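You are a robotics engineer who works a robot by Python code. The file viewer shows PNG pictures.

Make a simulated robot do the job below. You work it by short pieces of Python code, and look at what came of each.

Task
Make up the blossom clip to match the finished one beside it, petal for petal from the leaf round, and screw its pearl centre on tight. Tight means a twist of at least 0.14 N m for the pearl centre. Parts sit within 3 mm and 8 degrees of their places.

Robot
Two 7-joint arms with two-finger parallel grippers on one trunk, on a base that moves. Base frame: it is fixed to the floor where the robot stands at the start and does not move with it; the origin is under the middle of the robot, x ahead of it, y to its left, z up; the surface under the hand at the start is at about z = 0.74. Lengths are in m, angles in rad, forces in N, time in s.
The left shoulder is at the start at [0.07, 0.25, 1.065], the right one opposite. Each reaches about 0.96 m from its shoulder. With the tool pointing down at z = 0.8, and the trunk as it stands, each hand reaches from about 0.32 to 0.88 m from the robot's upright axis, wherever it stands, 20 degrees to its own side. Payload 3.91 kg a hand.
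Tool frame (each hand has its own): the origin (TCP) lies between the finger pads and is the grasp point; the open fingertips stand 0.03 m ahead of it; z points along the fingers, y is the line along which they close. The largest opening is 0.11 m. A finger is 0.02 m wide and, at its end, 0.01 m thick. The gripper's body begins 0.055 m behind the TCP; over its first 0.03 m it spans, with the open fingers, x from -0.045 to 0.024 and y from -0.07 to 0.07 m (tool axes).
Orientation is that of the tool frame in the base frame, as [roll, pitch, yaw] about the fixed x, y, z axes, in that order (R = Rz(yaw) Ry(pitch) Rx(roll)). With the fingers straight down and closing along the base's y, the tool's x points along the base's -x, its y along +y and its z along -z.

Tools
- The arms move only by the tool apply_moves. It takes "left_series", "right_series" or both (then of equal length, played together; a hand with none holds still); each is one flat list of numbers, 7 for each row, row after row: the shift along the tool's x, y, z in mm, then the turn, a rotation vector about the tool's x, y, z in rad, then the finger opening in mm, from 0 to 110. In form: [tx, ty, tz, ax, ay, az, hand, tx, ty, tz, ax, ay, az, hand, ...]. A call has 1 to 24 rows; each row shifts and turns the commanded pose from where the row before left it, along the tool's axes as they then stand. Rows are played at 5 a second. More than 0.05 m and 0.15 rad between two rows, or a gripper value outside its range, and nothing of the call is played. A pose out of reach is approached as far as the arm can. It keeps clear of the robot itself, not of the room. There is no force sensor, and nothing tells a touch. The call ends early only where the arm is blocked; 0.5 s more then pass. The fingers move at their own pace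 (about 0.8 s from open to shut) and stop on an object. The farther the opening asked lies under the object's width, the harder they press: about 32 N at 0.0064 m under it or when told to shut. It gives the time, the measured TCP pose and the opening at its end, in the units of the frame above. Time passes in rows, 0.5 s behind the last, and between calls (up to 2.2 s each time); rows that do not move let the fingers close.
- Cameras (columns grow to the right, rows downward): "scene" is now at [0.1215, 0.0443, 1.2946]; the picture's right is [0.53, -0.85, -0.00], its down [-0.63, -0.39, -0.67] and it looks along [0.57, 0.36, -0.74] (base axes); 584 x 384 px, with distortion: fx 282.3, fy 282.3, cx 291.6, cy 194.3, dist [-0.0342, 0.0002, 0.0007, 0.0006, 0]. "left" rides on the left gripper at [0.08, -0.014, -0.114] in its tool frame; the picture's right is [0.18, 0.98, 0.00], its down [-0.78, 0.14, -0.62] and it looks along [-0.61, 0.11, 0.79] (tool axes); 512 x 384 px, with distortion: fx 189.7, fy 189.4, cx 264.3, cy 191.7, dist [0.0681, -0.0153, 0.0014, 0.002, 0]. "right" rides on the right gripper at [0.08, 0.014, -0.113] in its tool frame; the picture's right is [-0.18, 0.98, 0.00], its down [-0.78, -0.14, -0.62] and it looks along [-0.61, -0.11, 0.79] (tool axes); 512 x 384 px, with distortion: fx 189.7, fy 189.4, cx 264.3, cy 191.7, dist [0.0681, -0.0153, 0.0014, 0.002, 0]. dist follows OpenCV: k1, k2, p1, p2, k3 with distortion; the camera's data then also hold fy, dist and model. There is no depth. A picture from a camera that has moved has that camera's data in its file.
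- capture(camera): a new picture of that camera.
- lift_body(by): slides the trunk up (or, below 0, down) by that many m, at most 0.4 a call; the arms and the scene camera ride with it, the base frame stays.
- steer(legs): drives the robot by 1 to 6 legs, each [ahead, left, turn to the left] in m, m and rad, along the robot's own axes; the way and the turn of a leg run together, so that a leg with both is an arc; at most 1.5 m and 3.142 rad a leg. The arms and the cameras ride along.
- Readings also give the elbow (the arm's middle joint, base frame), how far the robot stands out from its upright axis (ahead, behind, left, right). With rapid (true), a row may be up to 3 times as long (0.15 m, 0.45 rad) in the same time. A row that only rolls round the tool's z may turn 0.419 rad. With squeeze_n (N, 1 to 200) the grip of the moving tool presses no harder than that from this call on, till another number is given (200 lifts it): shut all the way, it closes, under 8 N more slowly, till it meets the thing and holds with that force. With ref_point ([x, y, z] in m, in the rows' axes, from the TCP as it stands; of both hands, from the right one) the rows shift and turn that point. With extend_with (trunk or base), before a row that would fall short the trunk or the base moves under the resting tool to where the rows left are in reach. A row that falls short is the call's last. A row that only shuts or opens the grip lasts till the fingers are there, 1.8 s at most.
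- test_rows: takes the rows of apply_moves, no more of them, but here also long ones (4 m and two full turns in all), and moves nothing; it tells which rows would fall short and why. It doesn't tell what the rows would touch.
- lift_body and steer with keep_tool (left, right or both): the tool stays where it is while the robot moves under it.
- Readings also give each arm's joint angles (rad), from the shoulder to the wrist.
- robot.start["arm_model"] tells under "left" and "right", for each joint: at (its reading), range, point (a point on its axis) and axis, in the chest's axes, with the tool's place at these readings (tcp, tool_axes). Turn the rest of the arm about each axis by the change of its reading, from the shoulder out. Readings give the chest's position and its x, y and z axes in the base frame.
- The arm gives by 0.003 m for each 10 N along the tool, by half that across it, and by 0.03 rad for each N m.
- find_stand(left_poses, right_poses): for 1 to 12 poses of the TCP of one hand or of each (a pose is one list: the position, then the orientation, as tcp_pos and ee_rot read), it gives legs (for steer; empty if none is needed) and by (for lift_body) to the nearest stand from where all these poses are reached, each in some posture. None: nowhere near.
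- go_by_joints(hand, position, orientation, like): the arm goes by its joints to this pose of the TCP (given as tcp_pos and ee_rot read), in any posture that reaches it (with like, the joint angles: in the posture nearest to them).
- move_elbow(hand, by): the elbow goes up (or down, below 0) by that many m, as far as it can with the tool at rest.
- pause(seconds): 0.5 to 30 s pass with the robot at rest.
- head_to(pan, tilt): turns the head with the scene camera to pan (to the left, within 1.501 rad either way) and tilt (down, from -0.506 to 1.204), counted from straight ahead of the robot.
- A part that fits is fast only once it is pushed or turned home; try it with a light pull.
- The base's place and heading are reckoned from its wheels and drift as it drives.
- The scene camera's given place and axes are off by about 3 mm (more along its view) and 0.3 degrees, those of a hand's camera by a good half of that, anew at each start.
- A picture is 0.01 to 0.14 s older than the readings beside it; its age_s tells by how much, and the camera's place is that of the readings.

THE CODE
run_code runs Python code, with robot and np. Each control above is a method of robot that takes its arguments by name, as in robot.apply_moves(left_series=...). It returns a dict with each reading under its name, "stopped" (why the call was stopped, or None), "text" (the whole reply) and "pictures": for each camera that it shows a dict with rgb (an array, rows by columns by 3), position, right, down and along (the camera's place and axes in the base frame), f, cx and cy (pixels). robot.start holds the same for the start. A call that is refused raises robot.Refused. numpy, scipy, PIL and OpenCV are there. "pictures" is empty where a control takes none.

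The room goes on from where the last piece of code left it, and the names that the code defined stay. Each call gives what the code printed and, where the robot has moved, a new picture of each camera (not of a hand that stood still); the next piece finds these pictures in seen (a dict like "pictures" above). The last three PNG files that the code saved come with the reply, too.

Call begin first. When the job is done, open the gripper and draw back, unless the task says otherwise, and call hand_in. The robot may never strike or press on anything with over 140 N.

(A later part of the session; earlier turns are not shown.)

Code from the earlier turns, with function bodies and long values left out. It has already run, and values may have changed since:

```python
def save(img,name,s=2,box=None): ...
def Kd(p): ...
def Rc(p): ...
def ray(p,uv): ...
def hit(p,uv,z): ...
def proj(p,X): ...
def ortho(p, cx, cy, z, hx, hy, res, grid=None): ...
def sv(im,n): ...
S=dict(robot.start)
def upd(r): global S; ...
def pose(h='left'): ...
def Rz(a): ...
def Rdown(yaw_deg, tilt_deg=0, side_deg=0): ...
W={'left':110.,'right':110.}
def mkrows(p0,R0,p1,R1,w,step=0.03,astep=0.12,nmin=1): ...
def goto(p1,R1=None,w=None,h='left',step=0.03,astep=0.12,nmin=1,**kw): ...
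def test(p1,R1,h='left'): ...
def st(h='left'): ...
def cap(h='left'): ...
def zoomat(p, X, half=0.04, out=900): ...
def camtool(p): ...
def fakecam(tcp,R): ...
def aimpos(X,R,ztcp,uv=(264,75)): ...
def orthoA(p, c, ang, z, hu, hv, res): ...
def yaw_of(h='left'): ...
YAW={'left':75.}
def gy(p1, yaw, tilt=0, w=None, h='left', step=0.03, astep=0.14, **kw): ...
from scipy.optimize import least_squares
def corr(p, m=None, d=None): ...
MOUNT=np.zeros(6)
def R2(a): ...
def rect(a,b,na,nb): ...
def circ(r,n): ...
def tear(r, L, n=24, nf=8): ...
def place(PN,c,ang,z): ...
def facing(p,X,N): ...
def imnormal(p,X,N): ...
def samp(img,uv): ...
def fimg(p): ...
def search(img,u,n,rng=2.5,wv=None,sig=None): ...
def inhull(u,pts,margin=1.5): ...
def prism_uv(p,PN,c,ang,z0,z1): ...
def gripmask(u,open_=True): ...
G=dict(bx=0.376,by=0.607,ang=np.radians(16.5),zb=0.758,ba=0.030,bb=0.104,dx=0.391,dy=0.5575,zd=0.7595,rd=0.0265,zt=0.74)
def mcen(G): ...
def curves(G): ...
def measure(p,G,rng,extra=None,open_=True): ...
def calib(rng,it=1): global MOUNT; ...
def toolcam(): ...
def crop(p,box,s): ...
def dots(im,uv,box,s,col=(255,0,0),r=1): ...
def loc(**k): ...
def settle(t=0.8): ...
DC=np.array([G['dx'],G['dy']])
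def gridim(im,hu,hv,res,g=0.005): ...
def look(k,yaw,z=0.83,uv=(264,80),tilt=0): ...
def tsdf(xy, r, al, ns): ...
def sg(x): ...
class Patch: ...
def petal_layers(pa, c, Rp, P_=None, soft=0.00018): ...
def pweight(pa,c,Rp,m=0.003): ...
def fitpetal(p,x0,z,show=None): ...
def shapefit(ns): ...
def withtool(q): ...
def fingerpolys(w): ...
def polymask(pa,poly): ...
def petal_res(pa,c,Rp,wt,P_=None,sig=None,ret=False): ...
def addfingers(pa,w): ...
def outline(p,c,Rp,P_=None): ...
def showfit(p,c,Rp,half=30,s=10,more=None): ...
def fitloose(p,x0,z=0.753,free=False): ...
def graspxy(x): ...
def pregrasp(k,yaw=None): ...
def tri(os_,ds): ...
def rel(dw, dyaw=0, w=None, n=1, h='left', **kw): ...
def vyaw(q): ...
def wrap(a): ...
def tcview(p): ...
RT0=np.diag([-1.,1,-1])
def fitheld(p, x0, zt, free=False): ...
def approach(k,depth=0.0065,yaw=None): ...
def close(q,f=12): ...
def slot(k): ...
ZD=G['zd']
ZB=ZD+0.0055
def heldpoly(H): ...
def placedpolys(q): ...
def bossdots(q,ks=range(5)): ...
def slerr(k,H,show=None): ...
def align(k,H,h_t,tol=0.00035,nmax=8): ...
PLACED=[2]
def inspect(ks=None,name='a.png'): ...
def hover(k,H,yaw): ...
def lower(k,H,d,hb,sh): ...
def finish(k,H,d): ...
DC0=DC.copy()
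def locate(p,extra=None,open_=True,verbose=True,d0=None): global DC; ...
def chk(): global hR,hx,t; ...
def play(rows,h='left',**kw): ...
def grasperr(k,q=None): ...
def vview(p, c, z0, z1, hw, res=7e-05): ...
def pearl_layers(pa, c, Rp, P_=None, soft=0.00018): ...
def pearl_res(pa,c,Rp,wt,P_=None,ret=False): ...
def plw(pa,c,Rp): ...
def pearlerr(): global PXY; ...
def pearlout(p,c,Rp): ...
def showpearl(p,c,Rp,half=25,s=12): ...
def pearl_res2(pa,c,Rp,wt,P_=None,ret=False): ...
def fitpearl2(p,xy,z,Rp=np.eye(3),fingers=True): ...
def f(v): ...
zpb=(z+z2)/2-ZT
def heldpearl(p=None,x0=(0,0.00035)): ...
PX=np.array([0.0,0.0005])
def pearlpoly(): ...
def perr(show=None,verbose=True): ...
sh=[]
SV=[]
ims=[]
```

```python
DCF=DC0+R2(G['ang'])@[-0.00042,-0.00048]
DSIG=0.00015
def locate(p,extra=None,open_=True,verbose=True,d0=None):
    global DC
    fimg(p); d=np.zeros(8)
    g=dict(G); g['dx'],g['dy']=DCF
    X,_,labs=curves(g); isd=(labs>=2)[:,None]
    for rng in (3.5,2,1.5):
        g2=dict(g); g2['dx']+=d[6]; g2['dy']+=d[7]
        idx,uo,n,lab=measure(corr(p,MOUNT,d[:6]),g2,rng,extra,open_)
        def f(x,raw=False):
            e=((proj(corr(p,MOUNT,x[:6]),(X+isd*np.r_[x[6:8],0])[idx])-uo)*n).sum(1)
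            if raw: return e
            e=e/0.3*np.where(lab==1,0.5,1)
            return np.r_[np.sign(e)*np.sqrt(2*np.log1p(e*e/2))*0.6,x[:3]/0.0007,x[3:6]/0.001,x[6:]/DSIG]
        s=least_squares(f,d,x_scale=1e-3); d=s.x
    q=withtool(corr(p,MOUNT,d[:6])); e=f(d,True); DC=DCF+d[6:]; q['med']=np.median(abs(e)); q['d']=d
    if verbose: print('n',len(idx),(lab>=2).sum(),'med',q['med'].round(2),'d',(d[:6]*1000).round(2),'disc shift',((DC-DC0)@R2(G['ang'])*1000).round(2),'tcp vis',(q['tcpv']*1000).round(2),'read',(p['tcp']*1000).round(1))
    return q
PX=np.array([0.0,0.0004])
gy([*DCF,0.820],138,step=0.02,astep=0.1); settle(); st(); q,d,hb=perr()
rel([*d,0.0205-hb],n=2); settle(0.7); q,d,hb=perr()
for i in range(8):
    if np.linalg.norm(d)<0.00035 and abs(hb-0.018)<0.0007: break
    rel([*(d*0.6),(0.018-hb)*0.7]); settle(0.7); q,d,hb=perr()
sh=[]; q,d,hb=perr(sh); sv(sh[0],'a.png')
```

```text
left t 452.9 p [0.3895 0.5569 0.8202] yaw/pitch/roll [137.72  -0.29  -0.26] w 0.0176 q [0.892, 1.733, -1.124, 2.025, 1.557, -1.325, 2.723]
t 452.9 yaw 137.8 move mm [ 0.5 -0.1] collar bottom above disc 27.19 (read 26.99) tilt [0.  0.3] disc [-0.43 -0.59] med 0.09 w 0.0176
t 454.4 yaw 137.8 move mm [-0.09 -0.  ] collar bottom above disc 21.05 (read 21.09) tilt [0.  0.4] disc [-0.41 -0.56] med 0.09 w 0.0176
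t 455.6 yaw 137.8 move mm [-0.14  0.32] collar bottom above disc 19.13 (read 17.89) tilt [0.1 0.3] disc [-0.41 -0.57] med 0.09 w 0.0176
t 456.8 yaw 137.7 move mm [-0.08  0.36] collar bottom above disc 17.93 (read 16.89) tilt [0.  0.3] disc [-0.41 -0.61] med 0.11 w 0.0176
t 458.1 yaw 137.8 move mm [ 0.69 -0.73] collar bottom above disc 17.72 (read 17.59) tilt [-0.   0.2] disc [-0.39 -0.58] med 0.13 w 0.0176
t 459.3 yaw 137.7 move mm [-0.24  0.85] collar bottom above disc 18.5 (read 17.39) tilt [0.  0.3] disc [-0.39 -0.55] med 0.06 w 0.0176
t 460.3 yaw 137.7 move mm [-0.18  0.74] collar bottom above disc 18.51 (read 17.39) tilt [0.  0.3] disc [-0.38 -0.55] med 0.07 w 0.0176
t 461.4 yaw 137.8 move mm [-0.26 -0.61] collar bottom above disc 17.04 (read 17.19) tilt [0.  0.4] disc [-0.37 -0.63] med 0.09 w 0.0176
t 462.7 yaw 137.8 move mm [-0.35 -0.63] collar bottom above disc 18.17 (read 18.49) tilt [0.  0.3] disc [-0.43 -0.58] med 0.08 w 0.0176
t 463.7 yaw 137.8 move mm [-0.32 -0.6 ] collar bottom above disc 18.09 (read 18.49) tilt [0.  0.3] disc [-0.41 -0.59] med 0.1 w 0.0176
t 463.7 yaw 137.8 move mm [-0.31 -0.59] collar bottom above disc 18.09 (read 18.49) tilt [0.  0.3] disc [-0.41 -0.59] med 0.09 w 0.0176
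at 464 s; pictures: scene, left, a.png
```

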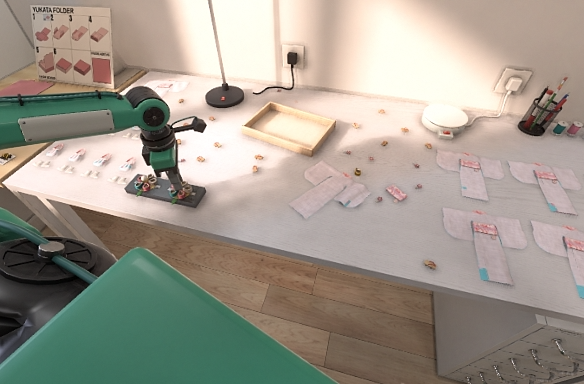

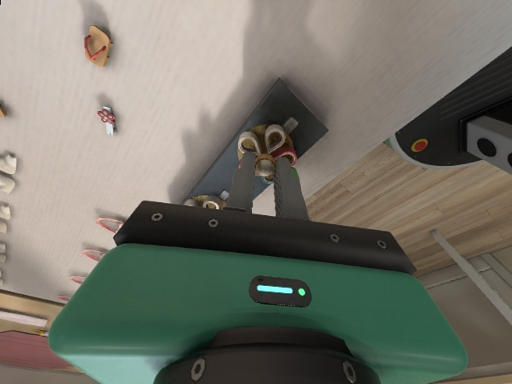

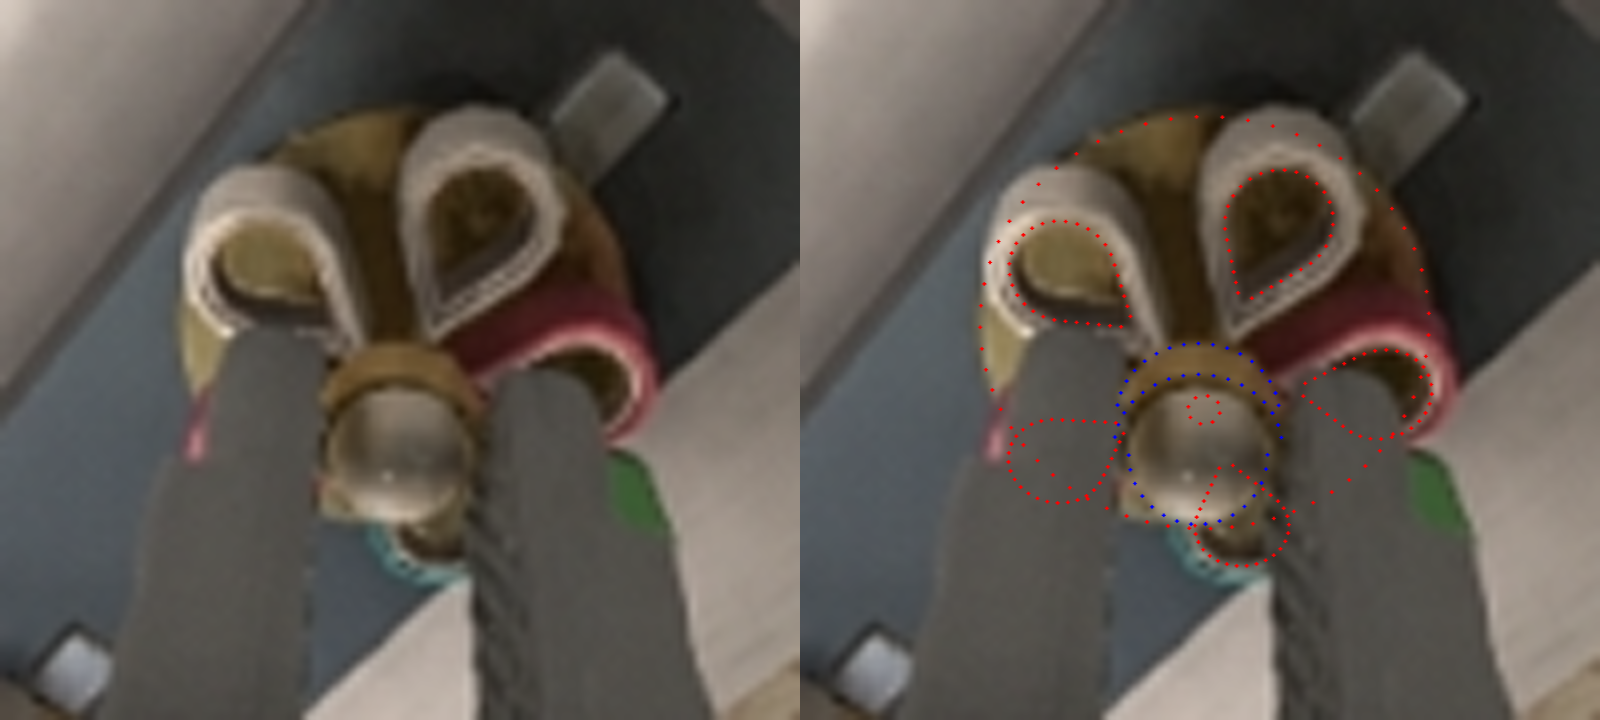

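```python
for i in range(8):
    if np.linalg.norm(d)<0.00045 and hb<0.0178: break
    rel([*(d*0.4),(0.0172-hb)*0.6]); settle(0.7); q,d,hb=perr()
zc=hb  # commanded height, roughly
sh=[]
for i in range(6):
    rel([*(d*0.3),-0.001]); zc-=0.001; settle(0.7); q,d,hb=perr(sh); print('   cmd',round(zc*1000,2))
    if hb-zc>0.0014: break
sv(sh[-1],'a.png')
```

```text
t 464.8 yaw 137.8 move mm [0.56 0.34] collar bottom above disc 17.07 (read 16.59) tilt [0.  0.3] disc [-0.41 -0.59] med 0.1 w 0.0176
t 465.8 yaw 137.7 move mm [0.5 0.4] collar bottom above disc 17.1 (read 16.59) tilt [0.  0.3] disc [-0.42 -0.58] med 0.11 w 0.0176
t 466.8 yaw 137.7 move mm [ 0.05 -0.15] collar bottom above disc 17.25 (read 17.49) tilt [-0.   0.3] disc [-0.39 -0.55] med 0.07 w 0.0176
t 468.2 yaw 137.7 move mm [ 0.51 -0.57] collar bottom above disc 16.16 (read 15.69) tilt [0.3 0.2] disc [-0.42 -0.54] med 0.08 w 0.0176
   cmd 16.25
t 469.6 yaw 138.0 move mm [-0.27 -0.18] collar bottom above disc 15.15 (read 14.89) tilt [-0.   0.1] disc [-0.39 -0.59] med 0.1 w 0.0176
   cmd 15.25
t 471.2 yaw 138.0 move mm [-0.04  0.61] collar bottom above disc 13.7 (read 14.09) tilt [-0.1  0.1] disc [-0.43 -0.6 ] med 0.1 w 0.0176
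   cmd 14.25
t 472.3 yaw 138.0 move mm [0.18 0.34] collar bottom above disc 13.75 (read 13.89) tilt [0.1 0.2] disc [-0.45 -0.55] med 0.06 w 0.0176
   cmd 13.25
t 473.3 yaw 138.0 move mm [0.24 0.34] collar bottom above disc 13.73 (read 13.89) tilt [0.1 0.2] disc [-0.43 -0.56] med 0.06 w 0.0176
   cmd 12.25
at 473 s; pictures: scene, left, a.png
```

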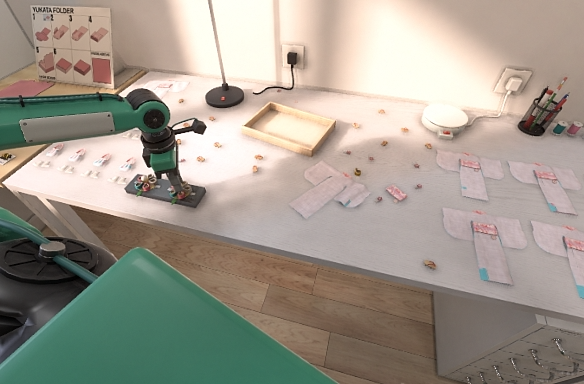

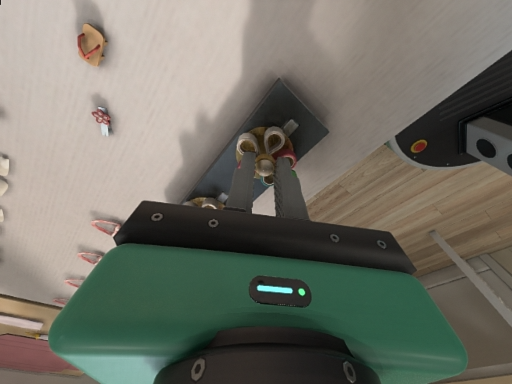

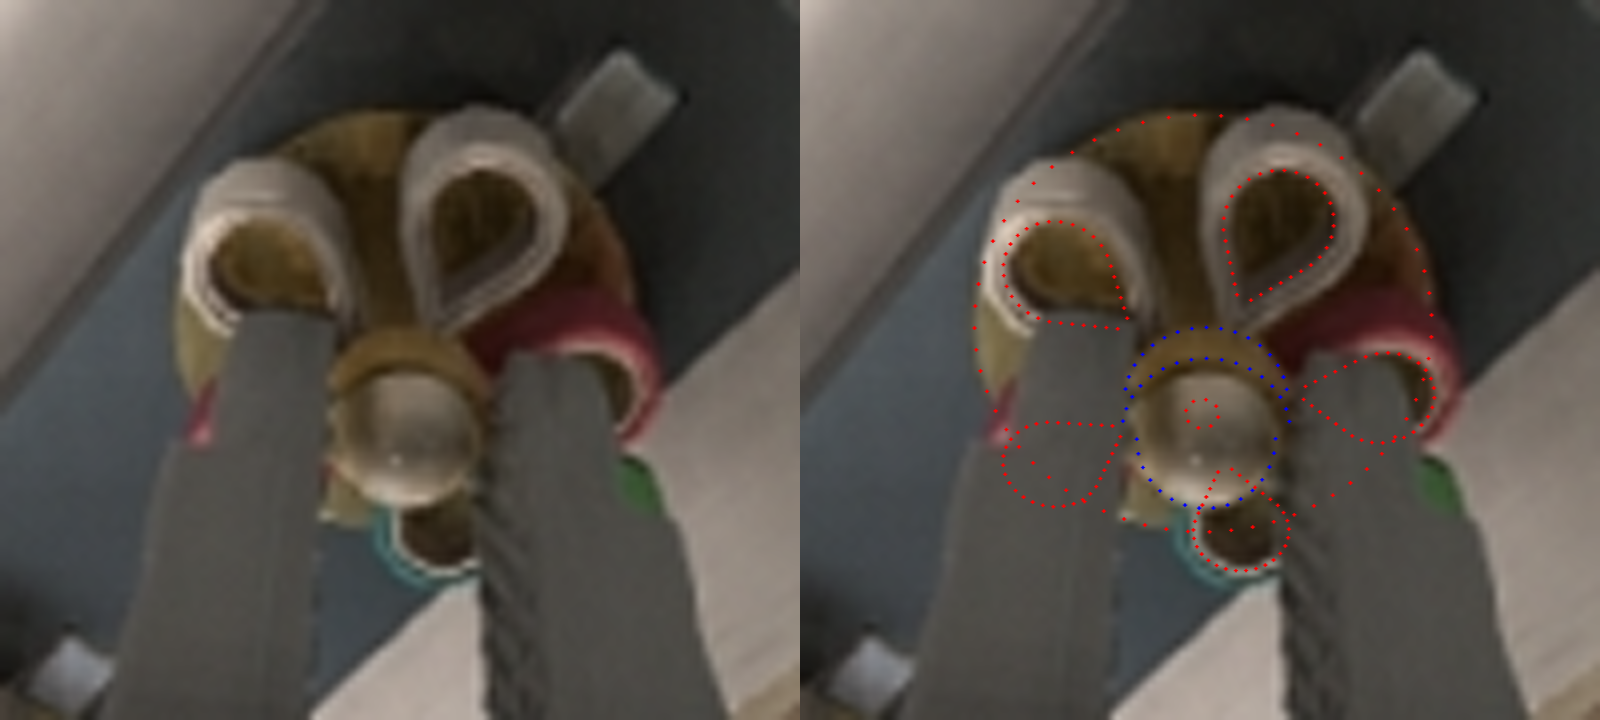

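```python
def boardturn(q0):
    p=q0['raw']; g=dict(G); g['dx'],g['dy']=DCF; X=curves(g)[0]; v=np.zeros(4)
    def cam(v):
        c=corr(p); R=Rz(-v[2]); o=np.array([G['bx'],G['by'],0]); c['position']=R@(c['position']-o-[v[0],v[1],v[3]])+o
        c['right'],c['down'],c['along']=(R@Rc(c)).T; return c
    for rng in (6,3,1.5):
        idx,uo,n,lab=measure(cam(v),g,rng,fingerpolys(p['w'])+[pearlpoly()]+placedpolys(cam(v)),False); m=lab<2
        def f(v):
            e=((proj(cam(v),X[idx[m]])-uo[m])*n[m]).sum(1)/0.3
            return np.r_[np.sign(e)*np.sqrt(2*np.log1p(e*e/2)),v[:2]/0.005,v[2]/0.1,v[3]/0.0007]
        v=least_squares(f,v,x_scale=[1e-3,1e-3,1e-2,1e-3]).x
    return v
LOG=[]; CY=np.radians(yaw_of())
def roll(deg,dz=0,dxy=(0,0),n=None,**kw):
    global CY,zc
    n=n or int(max(1,np.ceil(abs(np.radians(deg))/0.14))); p0,R=pose(); rows=[]
    for i in range(n):
        rows.append(list(R.T@np.array([dxy[0],dxy[1],dz])/n*1000)+[0,0,np.radians(deg)/n,W['left']]); R=R@Rz(np.radians(deg)/n)
    r=play(rows,**kw); CY-=np.radians(deg); YAW['left']-=deg; zc+=dz; return r
def status(sh=None,tag=''):
    p=cap(); q=locate(p,extra=fingerpolys(p['w'])+[pearlpoly()]+placedpolys(corr(p)),open_=False,verbose=False); q['raw']=p
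    b=q['tcpv']+q['Rv']@np.r_[PX,zpb]; d=DC-b[:2]; hb=b[2]-ZD; v=boardturn(q)
    lr=wrap(np.radians(yaw_of())-CY); lc=wrap(vyaw(withtool(corr(p)))-CY); lv=wrap(vyaw(q)-CY)
    print('%s cmd yaw %.1f lag mrad read %.1f cam %.1f vis %.1f | h %.2f read %.2f cmd %.2f | off'%(tag,np.degrees(CY),lr*1e3,lc*1e3,lv*1e3,hb*1e3,(p['tcp'][2]-zpb-ZD)*1e3,zc*1e3),(d*1000).round(1),'| board',(v[:2]*1000).round(1),np.degrees(v[2]).round(2),'med %.2f w %.4f q7 %.3f'%(q['med'],p['w'],S['left_joint angles'][6]))
    LOG.append(dict(tag=tag,cy=CY,lr=lr,lc=lc,lv=lv,hb=hb,zc=zc,w=p['w'],q=q))
    if sh is not None: sh.append(crop(p,(215,100,315,190),4))
    return q,d,hb,v
YAW['left']=138; sh=[]; q,d,hb,v=status(sh)
for i in range(4):
    roll(30,dz=np.clip(hb-0.0016-zc,-0.0007,0.0005),dxy=d*0.3); settle(0.6); q,d,hb,v=status(sh)
    if abs(np.degrees(v[2]))>1.5: break
sv(np.hstack(sh),'a.png')
```

```text
cmd yaw 137.8 lag mrad read 0.0 cam 2.4 vis 2.4 | h 13.71 read 13.89 cmd 12.25 | off [0.2 0.3] | board [-1.3  0.8] 0.01 med 0.07 w 0.0176 q7 2.724
 cmd yaw 107.8 lag mrad read -1.4 cam -1.2 vis -1.2 | h 13.11 read 12.69 cmd 12.11 | off [-0.  -0.4] | board [-1.8  2.4] -0.14 med 0.10 w 0.0176 q7 2.203
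 cmd yaw 77.8 lag mrad read 2.2 cam 2.8 vis 2.6 | h 12.35 read 12.59 cmd 11.51 | off [-0.  -0.6] | board [-1.3  3.4] 0.05 med 0.14 w 0.0176 q7 1.684
 cmd yaw 47.8 lag mrad read 1.8 cam 1.0 vis 0.7 | h 12.80 read 12.29 cmd 10.81 | off [ 0.  -0.4] | board [-1.5  0.2] 0.04 med 0.13 w 0.0176 q7 1.155
 cmd yaw 17.8 lag mrad read 0.4 cam 1.2 vis 1.0 | h 12.86 read 12.19 cmd 11.20 | off [-0.1 -0.3] | board [-0.7 -0.6] 0.05 med 0.07 w 0.0176 q7 0.628
at 480 s; pictures: scene, left, a.png
```

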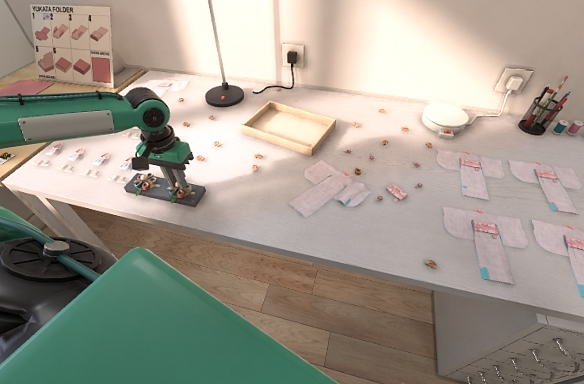

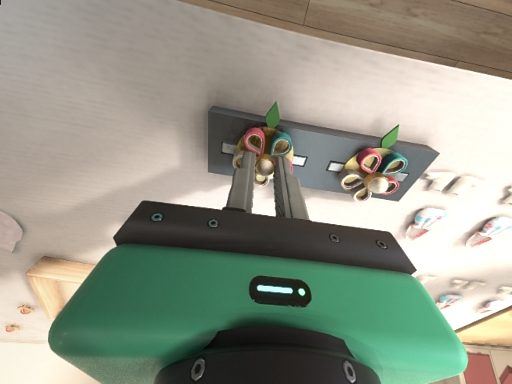

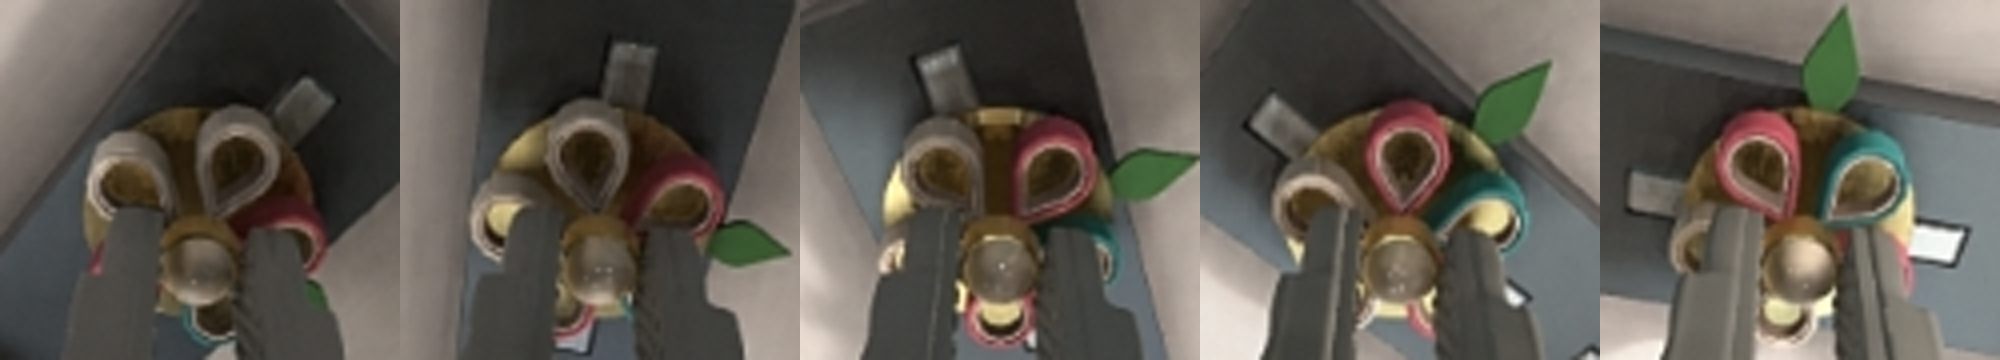

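```python
sh=[]
for i in range(6):
    roll(31,dz=np.clip(hb-0.0015-zc,-0.0005,0.0003),dxy=d*0.3); settle(0.6); q,d,hb,v=status(sh)
    if abs(np.degrees(v[2]))>1.5: break
sv(np.vstack([np.hstack(sh[:3]),np.hstack(sh[3:])]) if len(sh)==6 else np.hstack(sh),'a.png')
```

```text
cmd yaw -13.2 lag mrad read 0.3 cam -0.5 vis -0.6 | h 12.48 read 12.99 cmd 11.36 | off [-0.3 -0.1] | board [-1.3  0.8] -0.02 med 0.09 w 0.0176 q7 0.091
 cmd yaw -44.2 lag mrad read 5.3 cam 5.3 vis 5.5 | h 11.96 read 12.89 cmd 10.98 | off [-0.6 -0.3] | board [-0.9 -0.9] -0.05 med 0.16 w 0.0176 q7 -0.445
 cmd yaw -75.2 lag mrad read 1.4 cam 2.7 vis 2.6 | h 11.67 read 12.69 cmd 10.48 | off [-0.2  0.3] | board [-0.3  0.1] -0.02 med 0.15 w 0.0176 q7 -0.990
 cmd yaw -106.2 lag mrad read 3.4 cam 4.8 vis 4.9 | h 11.67 read 11.59 cmd 10.17 | off [0.1 0.1] | board [-0.5  1. ] -0.05 med 0.14 w 0.0176 q7 -1.534
 cmd yaw -137.2 lag mrad read 6.5 cam 5.8 vis 5.8 | h 11.92 read 11.29 cmd 10.17 | off [ 0.1 -0.4] | board [ 0.2 -0.6] -0.01 med 0.08 w 0.0176 q7 -2.068
 cmd yaw -168.2 lag mrad read 0.5 cam 1.1 vis 1.1 | h 11.54 read 11.19 cmd 10.42 | off [ 0.  -0.4] | board [0.1 1.2] 0.07 med 0.14 w 0.0176 q7 -2.613
at 491 s; pictures: scene, left, a.png
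```

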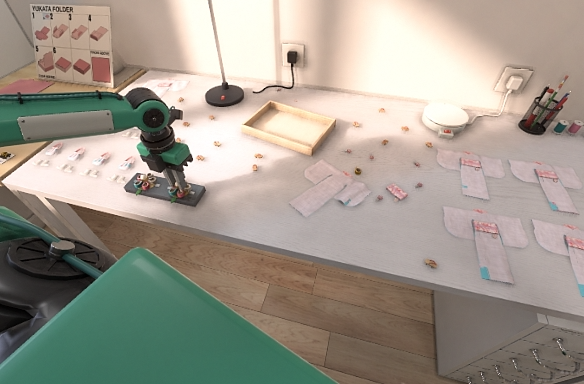

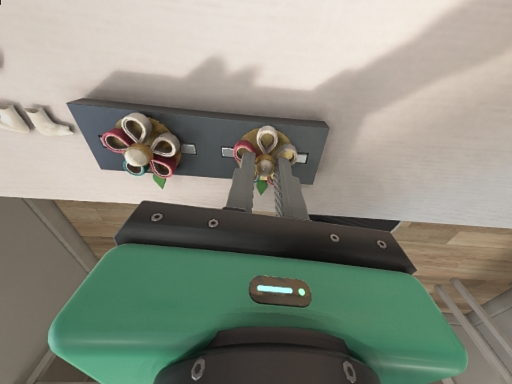

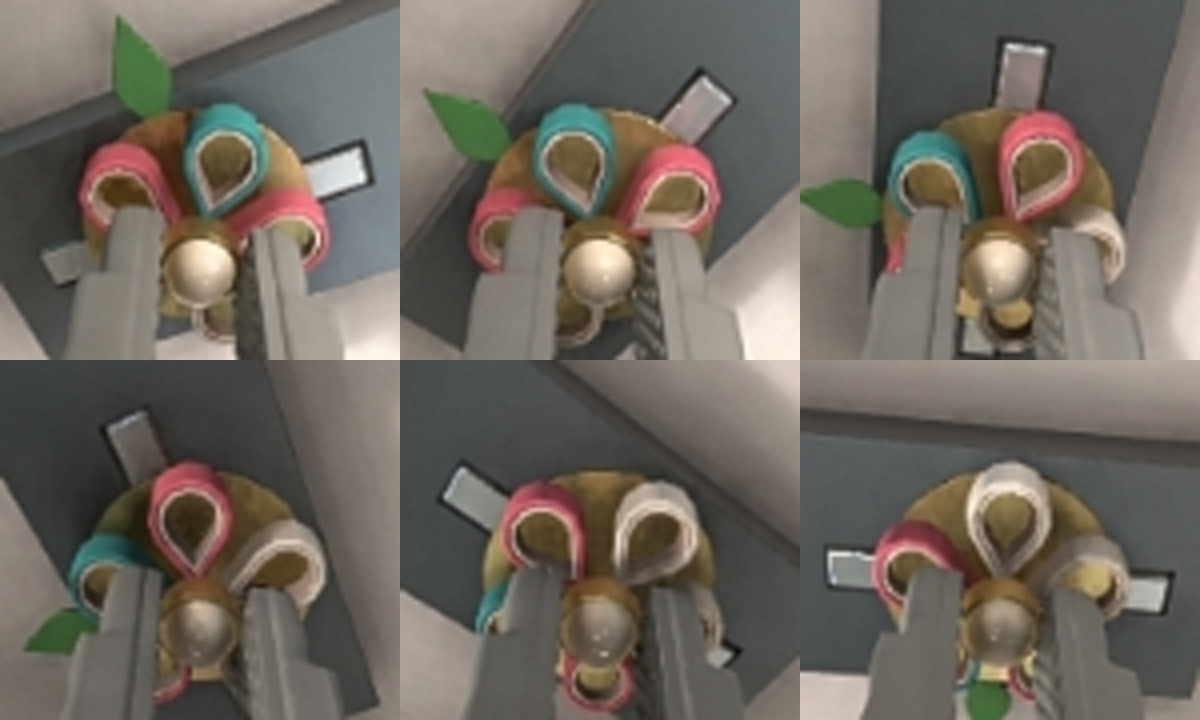

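```python
roll(0,dz=hb-zc-0.0003,n=1); W['left']=27; roll(0,n=3); settle(0.7); print(S['left_width'])
roll(0,dz=0.001,n=1); settle(0.5); sh=[]; q,d,hb,v=status(sh,'open')
assert S['left_width']>0.024
roll(-150); settle(0.6); q,d,hb,v=status(sh,'open')
roll(-156); settle(0.6); q,d,hb,v=status(sh,'open'); st()
sv(np.hstack(sh),'a.png')
```

```text
0.0275
open cmd yaw -168.2 lag mrad read -1.5 cam 1.4 vis 0.9 | h 11.63 read 11.89 cmd 12.24 | off [-0.2 -1.4] | board [-1.3 -1. ] 0.08 med 0.14 w 0.0275 q7 -2.615
open cmd yaw -18.2 lag mrad read 1.5 cam 3.5 vis 3.1 | h 12.17 read 12.89 cmd 12.24 | off [-0.2 -0. ] | board [-1.7  0.3] 0.05 med 0.10 w 0.0275 q7 0.003
open cmd yaw 137.8 lag mrad read -1.0 cam -0.1 vis -0.0 | h 12.16 read 12.19 cmd 12.24 | off [ 0.2 -0.4] | board [-1.7  1.5] -0.02 med 0.08 w 0.0275 q7 2.723
left t 503.6 p [0.3883 0.5569 0.8054] yaw/pitch/roll [137.77   0.    -0.21] w 0.0275 q [0.803, 1.735, -1.072, 2.019, 1.555, -1.281, 2.723]
at 504 s; pictures: scene, left, a.png
```

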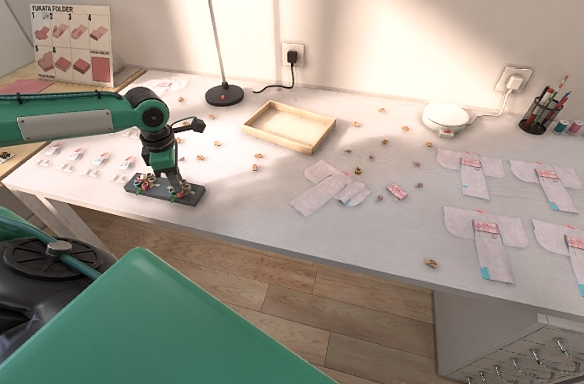

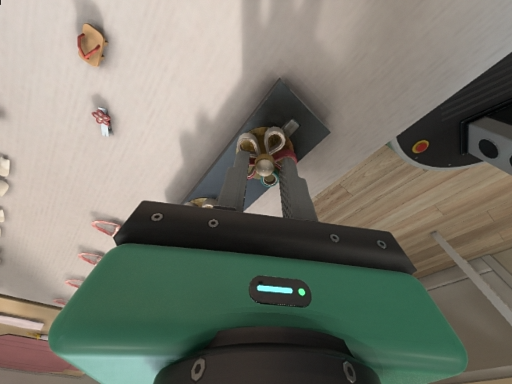

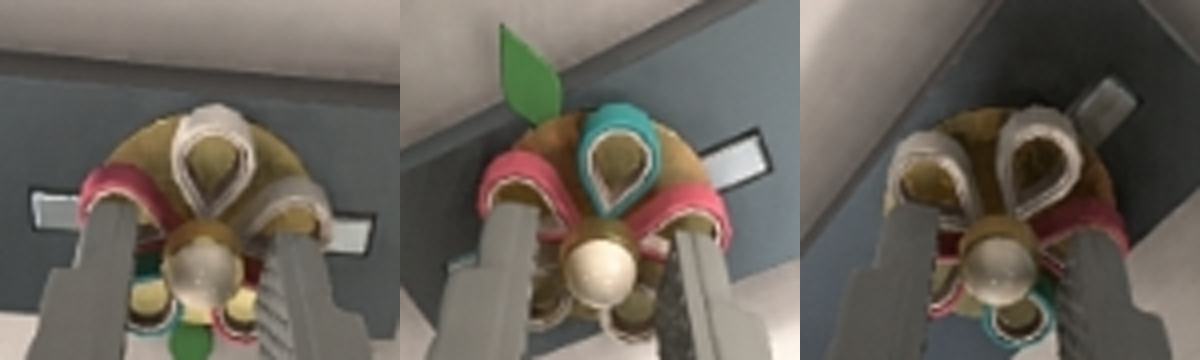

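```python
roll(0,dz=-0.0007,dxy=d*0.5,n=1); settle(0.6); q,d,hb,v=status(None,'open')
W['left']=0; roll(0,n=2,squeeze_n=12); settle(0.8); sh=[]; q,d,hb,v=status(sh,'s2')
for i in range(11):
    roll(20,dz=np.clip(hb-0.0012-zc,-0.0005,0.0002),dxy=d*0.3); settle(0.6); q,d,hb,v=status(sh,'s2')
    if abs(np.degrees(v[2]))>1.0 or LOG[-1]['lc']>0.013: break
sh+=[sh[0]*0]*(12-len(sh))
sv(np.vstack([np.hstack(sh[i:i+4]) for i in (0,4,8)]),'a.png')
```

```text
open cmd yaw 137.8 lag mrad read -1.0 cam 0.7 vis 0.6 | h 11.24 read 10.69 cmd 11.54 | off [-0.2  0.7] | board [-1.   0.9] 0.06 med 0.09 w 0.0275 q7 2.726
s2 cmd yaw 137.8 lag mrad read -1.0 cam -0.4 vis -0.2 | h 11.84 read 10.99 cmd 11.54 | off [0.  0.5] | board [-0.9  1.5] -0.01 med 0.09 w 0.0168 q7 2.728
s2 cmd yaw 117.8 lag mrad read -2.9 cam -1.8 vis -1.2 | h 10.91 read 10.59 cmd 11.04 | off [0.2 0. ] | board [-1.3  3.5] -0.25 med 0.21 w 0.0164 q7 2.375
s2 cmd yaw 97.8 lag mrad read -4.9 cam -2.6 vis -2.8 | h 11.25 read 10.49 cmd 10.54 | off [-0.   0.3] | board [-1.3  3. ] -0.19 med 0.09 w 0.0164 q7 2.025
s2 cmd yaw 77.8 lag mrad read -3.8 cam -3.9 vis -4.3 | h 10.43 read 10.39 cmd 10.05 | off [-0.1 -0. ] | board [-1.5  3. ] 0.07 med 0.18 w 0.0164 q7 1.676
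s2 cmd yaw 57.8 lag mrad read 0.3 cam 0.5 vis 0.4 | h 10.36 read 10.29 cmd 9.55 | off [-0.8  1.1] | board [-1.5  0.9] -0.05 med 0.07 w 0.0164 q7 1.332
s2 cmd yaw 37.8 lag mrad read 0.3 cam -0.9 vis -0.8 | h 10.64 read 10.29 cmd 9.16 | off [-0.1 -0.1] | board [-0.1 -0.6] -0.01 med 0.04 w 0.0164 q7 0.979
s2 cmd yaw 17.8 lag mrad read -1.6 cam -0.9 vis -1.0 | h 10.48 read 10.39 cmd 9.36 | off [-0.3 -0.6] | board [0.3 0.8] 0.02 med 0.08 w 0.0164 q7 0.623
s2 cmd yaw -2.2 lag mrad read -3.7 cam -0.6 vis -1.1 | h 10.45 read 10.29 cmd 9.28 | off [-0.1 -0.7] | board [-0.6  0.6] 0.11 med 0.08 w 0.0164 q7 0.276
s2 cmd yaw -22.2 lag mrad read -0.7 cam 0.6 vis 0.2 | h 10.33 read 10.19 cmd 9.25 | off [-0.1 -0.7] | board [-0.9  0.3] 0.06 med 0.08 w 0.0164 q7 -0.072
s2 cmd yaw -42.2 lag mrad read 2.4 cam 0.4 vis 1.0 | h 10.02 read 9.79 cmd 9.13 | off [ 0.  -0.1] | board [-0.6  0. ] -0.14 med 0.14 w 0.0164 q7 -0.417
s2 cmd yaw -62.2 lag mrad read -3.5 cam -1.9 vis -1.7 | h 10.17 read 9.69 cmd 8.82 | off [ 0.1 -0.1] | board [-0.8 -0.2] -0.03 med 0.13 w 0.0164 q7 -0.768
s2 cmd yaw -82.2 lag mrad read -3.5 cam -4.8 vis -4.5 | h 10.38 read 9.69 cmd 8.97 | off [ 0.1 -0.1] | board [-0.2  0. ] -0.21 med 0.09 w 0.0164 q7 -1.114
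at 525 s; pictures: scene, left, a.png
```

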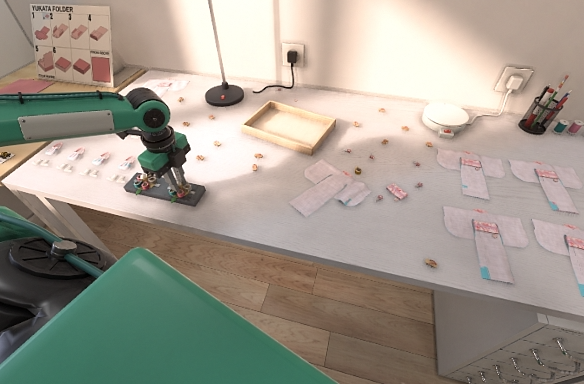

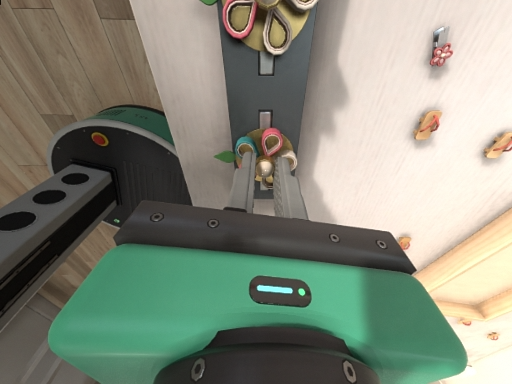

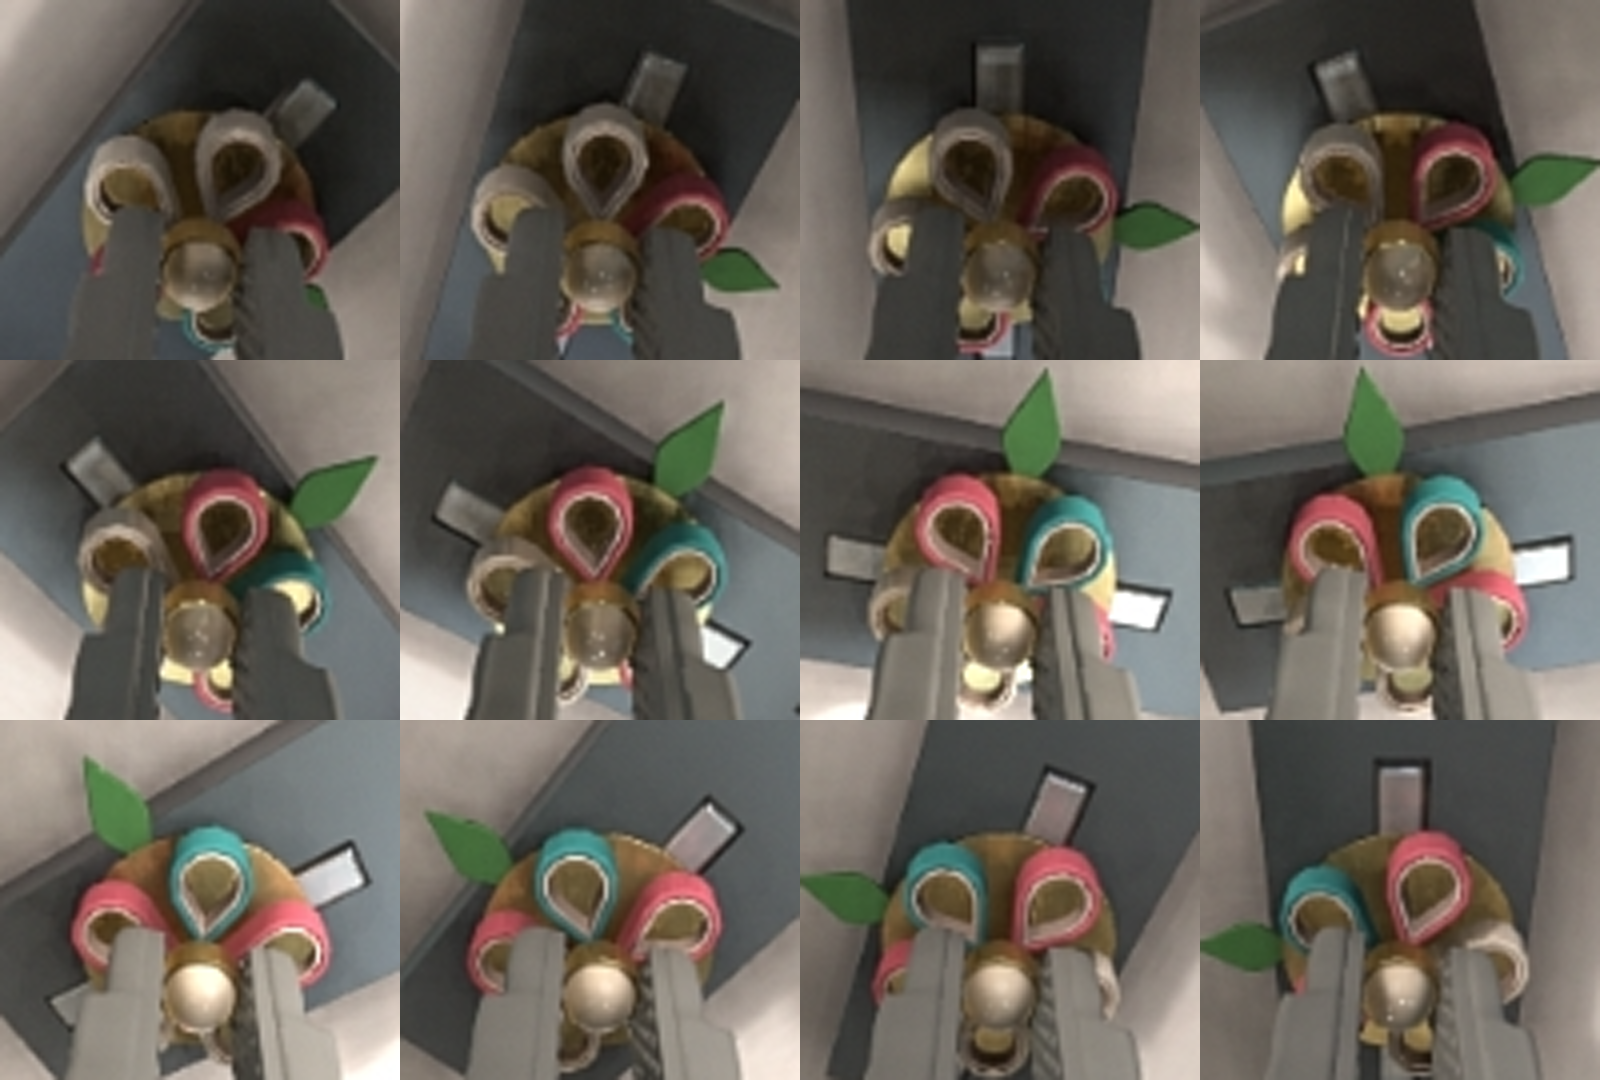

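```python
sh=[]
for i in range(9):
    roll(10,dz=np.clip(hb-0.0012-zc,-0.0003,0.0002),dxy=d*0.3); settle(0.6); q,d,hb,v=status(sh,'s2')
    if abs(np.degrees(v[2]))>1.0 or LOG[-1]['lc']>0.010 or LOG[-1]['w']>0.0168: break
sh+=[sh[0]*0]*(12-len(sh))
sv(np.vstack([np.hstack(sh[i:i+4]) for i in (0,4,8)]),'a.png')
```

```text
s2 cmd yaw -92.2 lag mrad read 1.1 cam 2.0 vis 2.4 | h 10.07 read 9.59 cmd 9.17 | off [ 0.1 -0.1] | board [-0.5  0.8] -0.18 med 0.10 w 0.0164 q7 -1.281
s2 cmd yaw -102.2 lag mrad read -4.4 cam -4.8 vis -4.3 | h 9.99 read 9.59 cmd 8.87 | off [0.  0.1] | board [-0.8  0.2] -0.12 med 0.09 w 0.0164 q7 -1.466
s2 cmd yaw -112.2 lag mrad read -5.9 cam -5.2 vis -4.6 | h 10.20 read 9.59 cmd 8.79 | off [-0.  -0.1] | board [-1.4 -1. ] -0.28 med 0.12 w 0.0164 q7 -1.642
s2 cmd yaw -122.2 lag mrad read -1.3 cam 0.2 vis 0.0 | h 10.19 read 9.39 cmd 8.99 | off [ 0.  -0.1] | board [-1.2  0.6] 0.08 med 0.09 w 0.0164 q7 -1.812
s2 cmd yaw -132.2 lag mrad read -1.8 cam -0.7 vis -1.0 | h 9.98 read 9.39 cmd 8.99 | off [ 0.  -0.1] | board [-1.3 -0.3] 0.07 med 0.08 w 0.0164 q7 -1.988
s2 cmd yaw -142.2 lag mrad read -1.3 cam -0.9 vis -0.6 | h 9.97 read 9.39 cmd 8.78 | off [ 0.  -0.1] | board [-0.6 -0.1] -0.02 med 0.10 w 0.0164 q7 -2.159
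s2 cmd yaw -152.2 lag mrad read -1.7 cam -3.0 vis -2.8 | h 9.76 read 9.39 cmd 8.77 | off [-0.1  0. ] | board [-1. -0.] -0.01 med 0.11 w 0.0164 q7 -2.335
s2 cmd yaw -162.2 lag mrad read -2.2 cam -1.9 vis -1.7 | h 9.85 read 9.29 cmd 8.56 | off [-0.2  0. ] | board [ 0.1 -1.1] -0.01 med 0.11 w 0.0164 q7 -2.508
s2 cmd yaw -172.2 lag mrad read -1.7 cam -2.4 vis -2.6 | h 9.60 read 9.29 cmd 8.65 | off [-0.2  0. ] | board [-0.5 -0.1] 0.07 med 0.09 w 0.0164 q7 -2.684
at 538 s; pictures: scene, left, a.png
```

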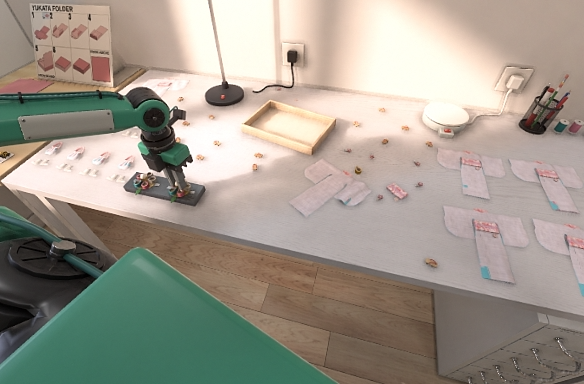

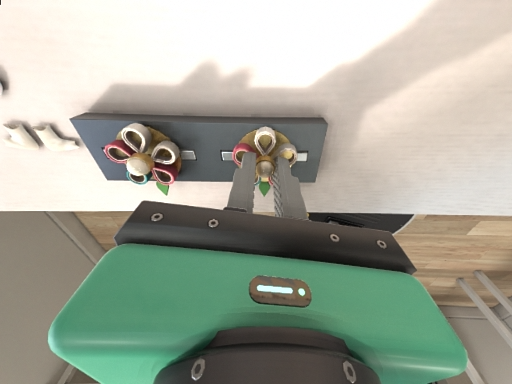

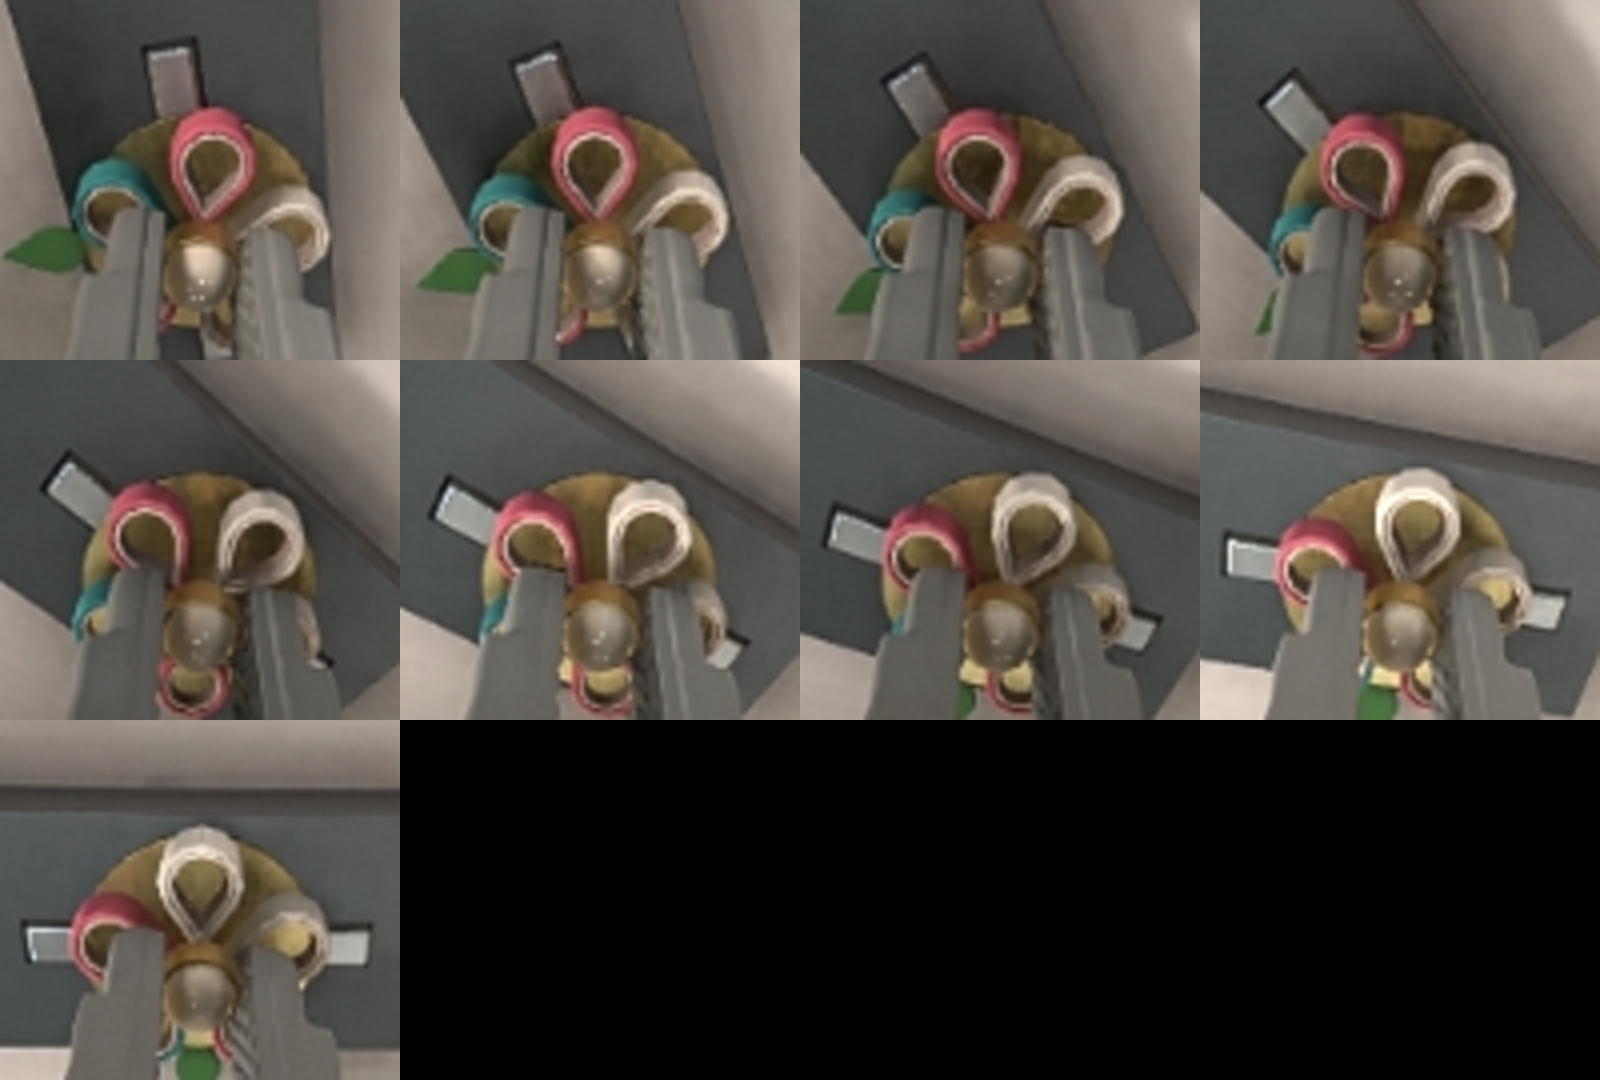

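```python
roll(0,dz=0.0006,n=1); W['left']=27; roll(0,n=3); settle(0.7); print(S['left_width']); assert S['left_width']>0.024
roll(0,dz=0.002,n=1); settle(0.5); sh=[]; q,d,hb,v=status(sh,'open')
roll(-135); settle(0.6); q,d,hb,v=status(sh,'open')
roll(-140); roll(5); settle(0.6); q,d,hb,v=status(sh,'open'); st()
roll(0,dz=0.0104-zc,dxy=d*0.5,n=1); settle(0.6); q,d,hb,v=status(sh,'open')
W['left']=0; roll(0,n=2,squeeze_n=12); settle(0.8); q,d,hb,v=status(sh,'s3')
for i in range(7):
    roll(10,dz=np.clip(hb-0.0008-zc,-0.0003,0.0002),dxy=d*0.3); settle(0.6); q,d,hb,v=status(sh,'s3')
    if abs(np.degrees(v[2]))>1.0 or LOG[-1]['lc']>0.008 or LOG[-1]['w']>0.0169: break
sh+=[sh[0]*0]*(12-len(sh))
sv(np.vstack([np.hstack(sh[i:i+4]) for i in (0,4,8)]),'a.png')
```

```text
0.0274
open cmd yaw -172.2 lag mrad read -2.7 cam -2.4 vis -2.6 | h 9.85 read 9.39 cmd 11.25 | off [0.3 0.5] | board [-0.6 -0.1] 0.02 med 0.10 w 0.0274 q7 -2.684
open cmd yaw -37.2 lag mrad read -4.9 cam -2.9 vis -3.0 | h 10.36 read 10.39 cmd 11.25 | off [ 0.2 -0.6] | board [-1.1  0.8] 0.0 med 0.10 w 0.0274 q7 -0.332
open cmd yaw 97.8 lag mrad read 0.1 cam -1.1 vis -0.8 | h 10.95 read 10.49 cmd 11.25 | off [ 0.4 -0. ] | board [-0.   3.4] -0.16 med 0.15 w 0.0274 q7 2.028
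left t 550.1 p [0.3882 0.5549 0.8037] yaw/pitch/roll [ 9.784e+01 -2.900e-01  3.000e-02] w 0.0274 q [0.728, 1.742, -1.0, 2.021, 1.567, -1.279, 2.028]
open cmd yaw 97.8 lag mrad read 0.1 cam 2.1 vis 2.0 | h 9.29 read 8.19 cmd 10.40 | off [-0.2 -0.5] | board [-2.   2.8] 0.0 med 0.17 w 0.0274 q7 2.026
s3 cmd yaw 97.8 lag mrad read 0.1 cam 0.3 vis 0.4 | h 10.18 read 11.29 cmd 10.40 | off [-0.5  0.2] | board [-1.2  3.8] 0.04 med 0.19 w 0.0160 q7 2.030
s3 cmd yaw 87.8 lag mrad read 0.7 cam 0.3 vis 0.3 | h 9.42 read 11.19 cmd 10.10 | off [-0.2 -0.1] | board [-2.   3.8] -0.04 med 0.18 w 0.0160 q7 1.854
s3 cmd yaw 77.8 lag mrad read 0.2 cam 2.2 vis 2.1 | h 8.91 read 11.09 cmd 9.80 | off [-0.3 -0. ] | board [-1.3  3.3] 0.05 med 0.10 w 0.0160 q7 1.681
s3 cmd yaw 67.8 lag mrad read 1.7 cam 2.7 vis 2.5 | h 9.95 read 11.09 cmd 9.50 | off [0.1 0.2] | board [-0.9  3.5] 0.18 med 0.14 w 0.0160 q7 1.504
s3 cmd yaw 57.8 lag mrad read -0.7 cam -0.6 vis -0.6 | h 9.37 read 11.09 cmd 9.20 | off [-0.7  1.2] | board [-0.9  0.2] -0.07 med 0.08 w 0.0160 q7 1.328
s3 cmd yaw 47.8 lag mrad read 0.8 cam 1.4 vis 1.2 | h 9.67 read 10.99 cmd 8.90 | off [-0.2  0.3] | board [-0.5  0.5] 0.04 med 0.09 w 0.0160 q7 1.154
s3 cmd yaw 37.8 lag mrad read 0.3 cam 0.2 vis 0.1 | h 9.64 read 10.29 cmd 8.87 | off [ 0.4 -0.3] | board [-0.9 -0.4] 0.03 med 0.06 w 0.0160 q7 0.979
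s3 cmd yaw 27.8 lag mrad read -0.1 cam -1.5 vis -1.1 | h 9.49 read 9.39 cmd 8.84 | off [0.2 0.3] | board [-0.5  0.1] -0.09 med 0.10 w 0.0160 q7 0.805
at 564 s; pictures: scene, left, a.png
```

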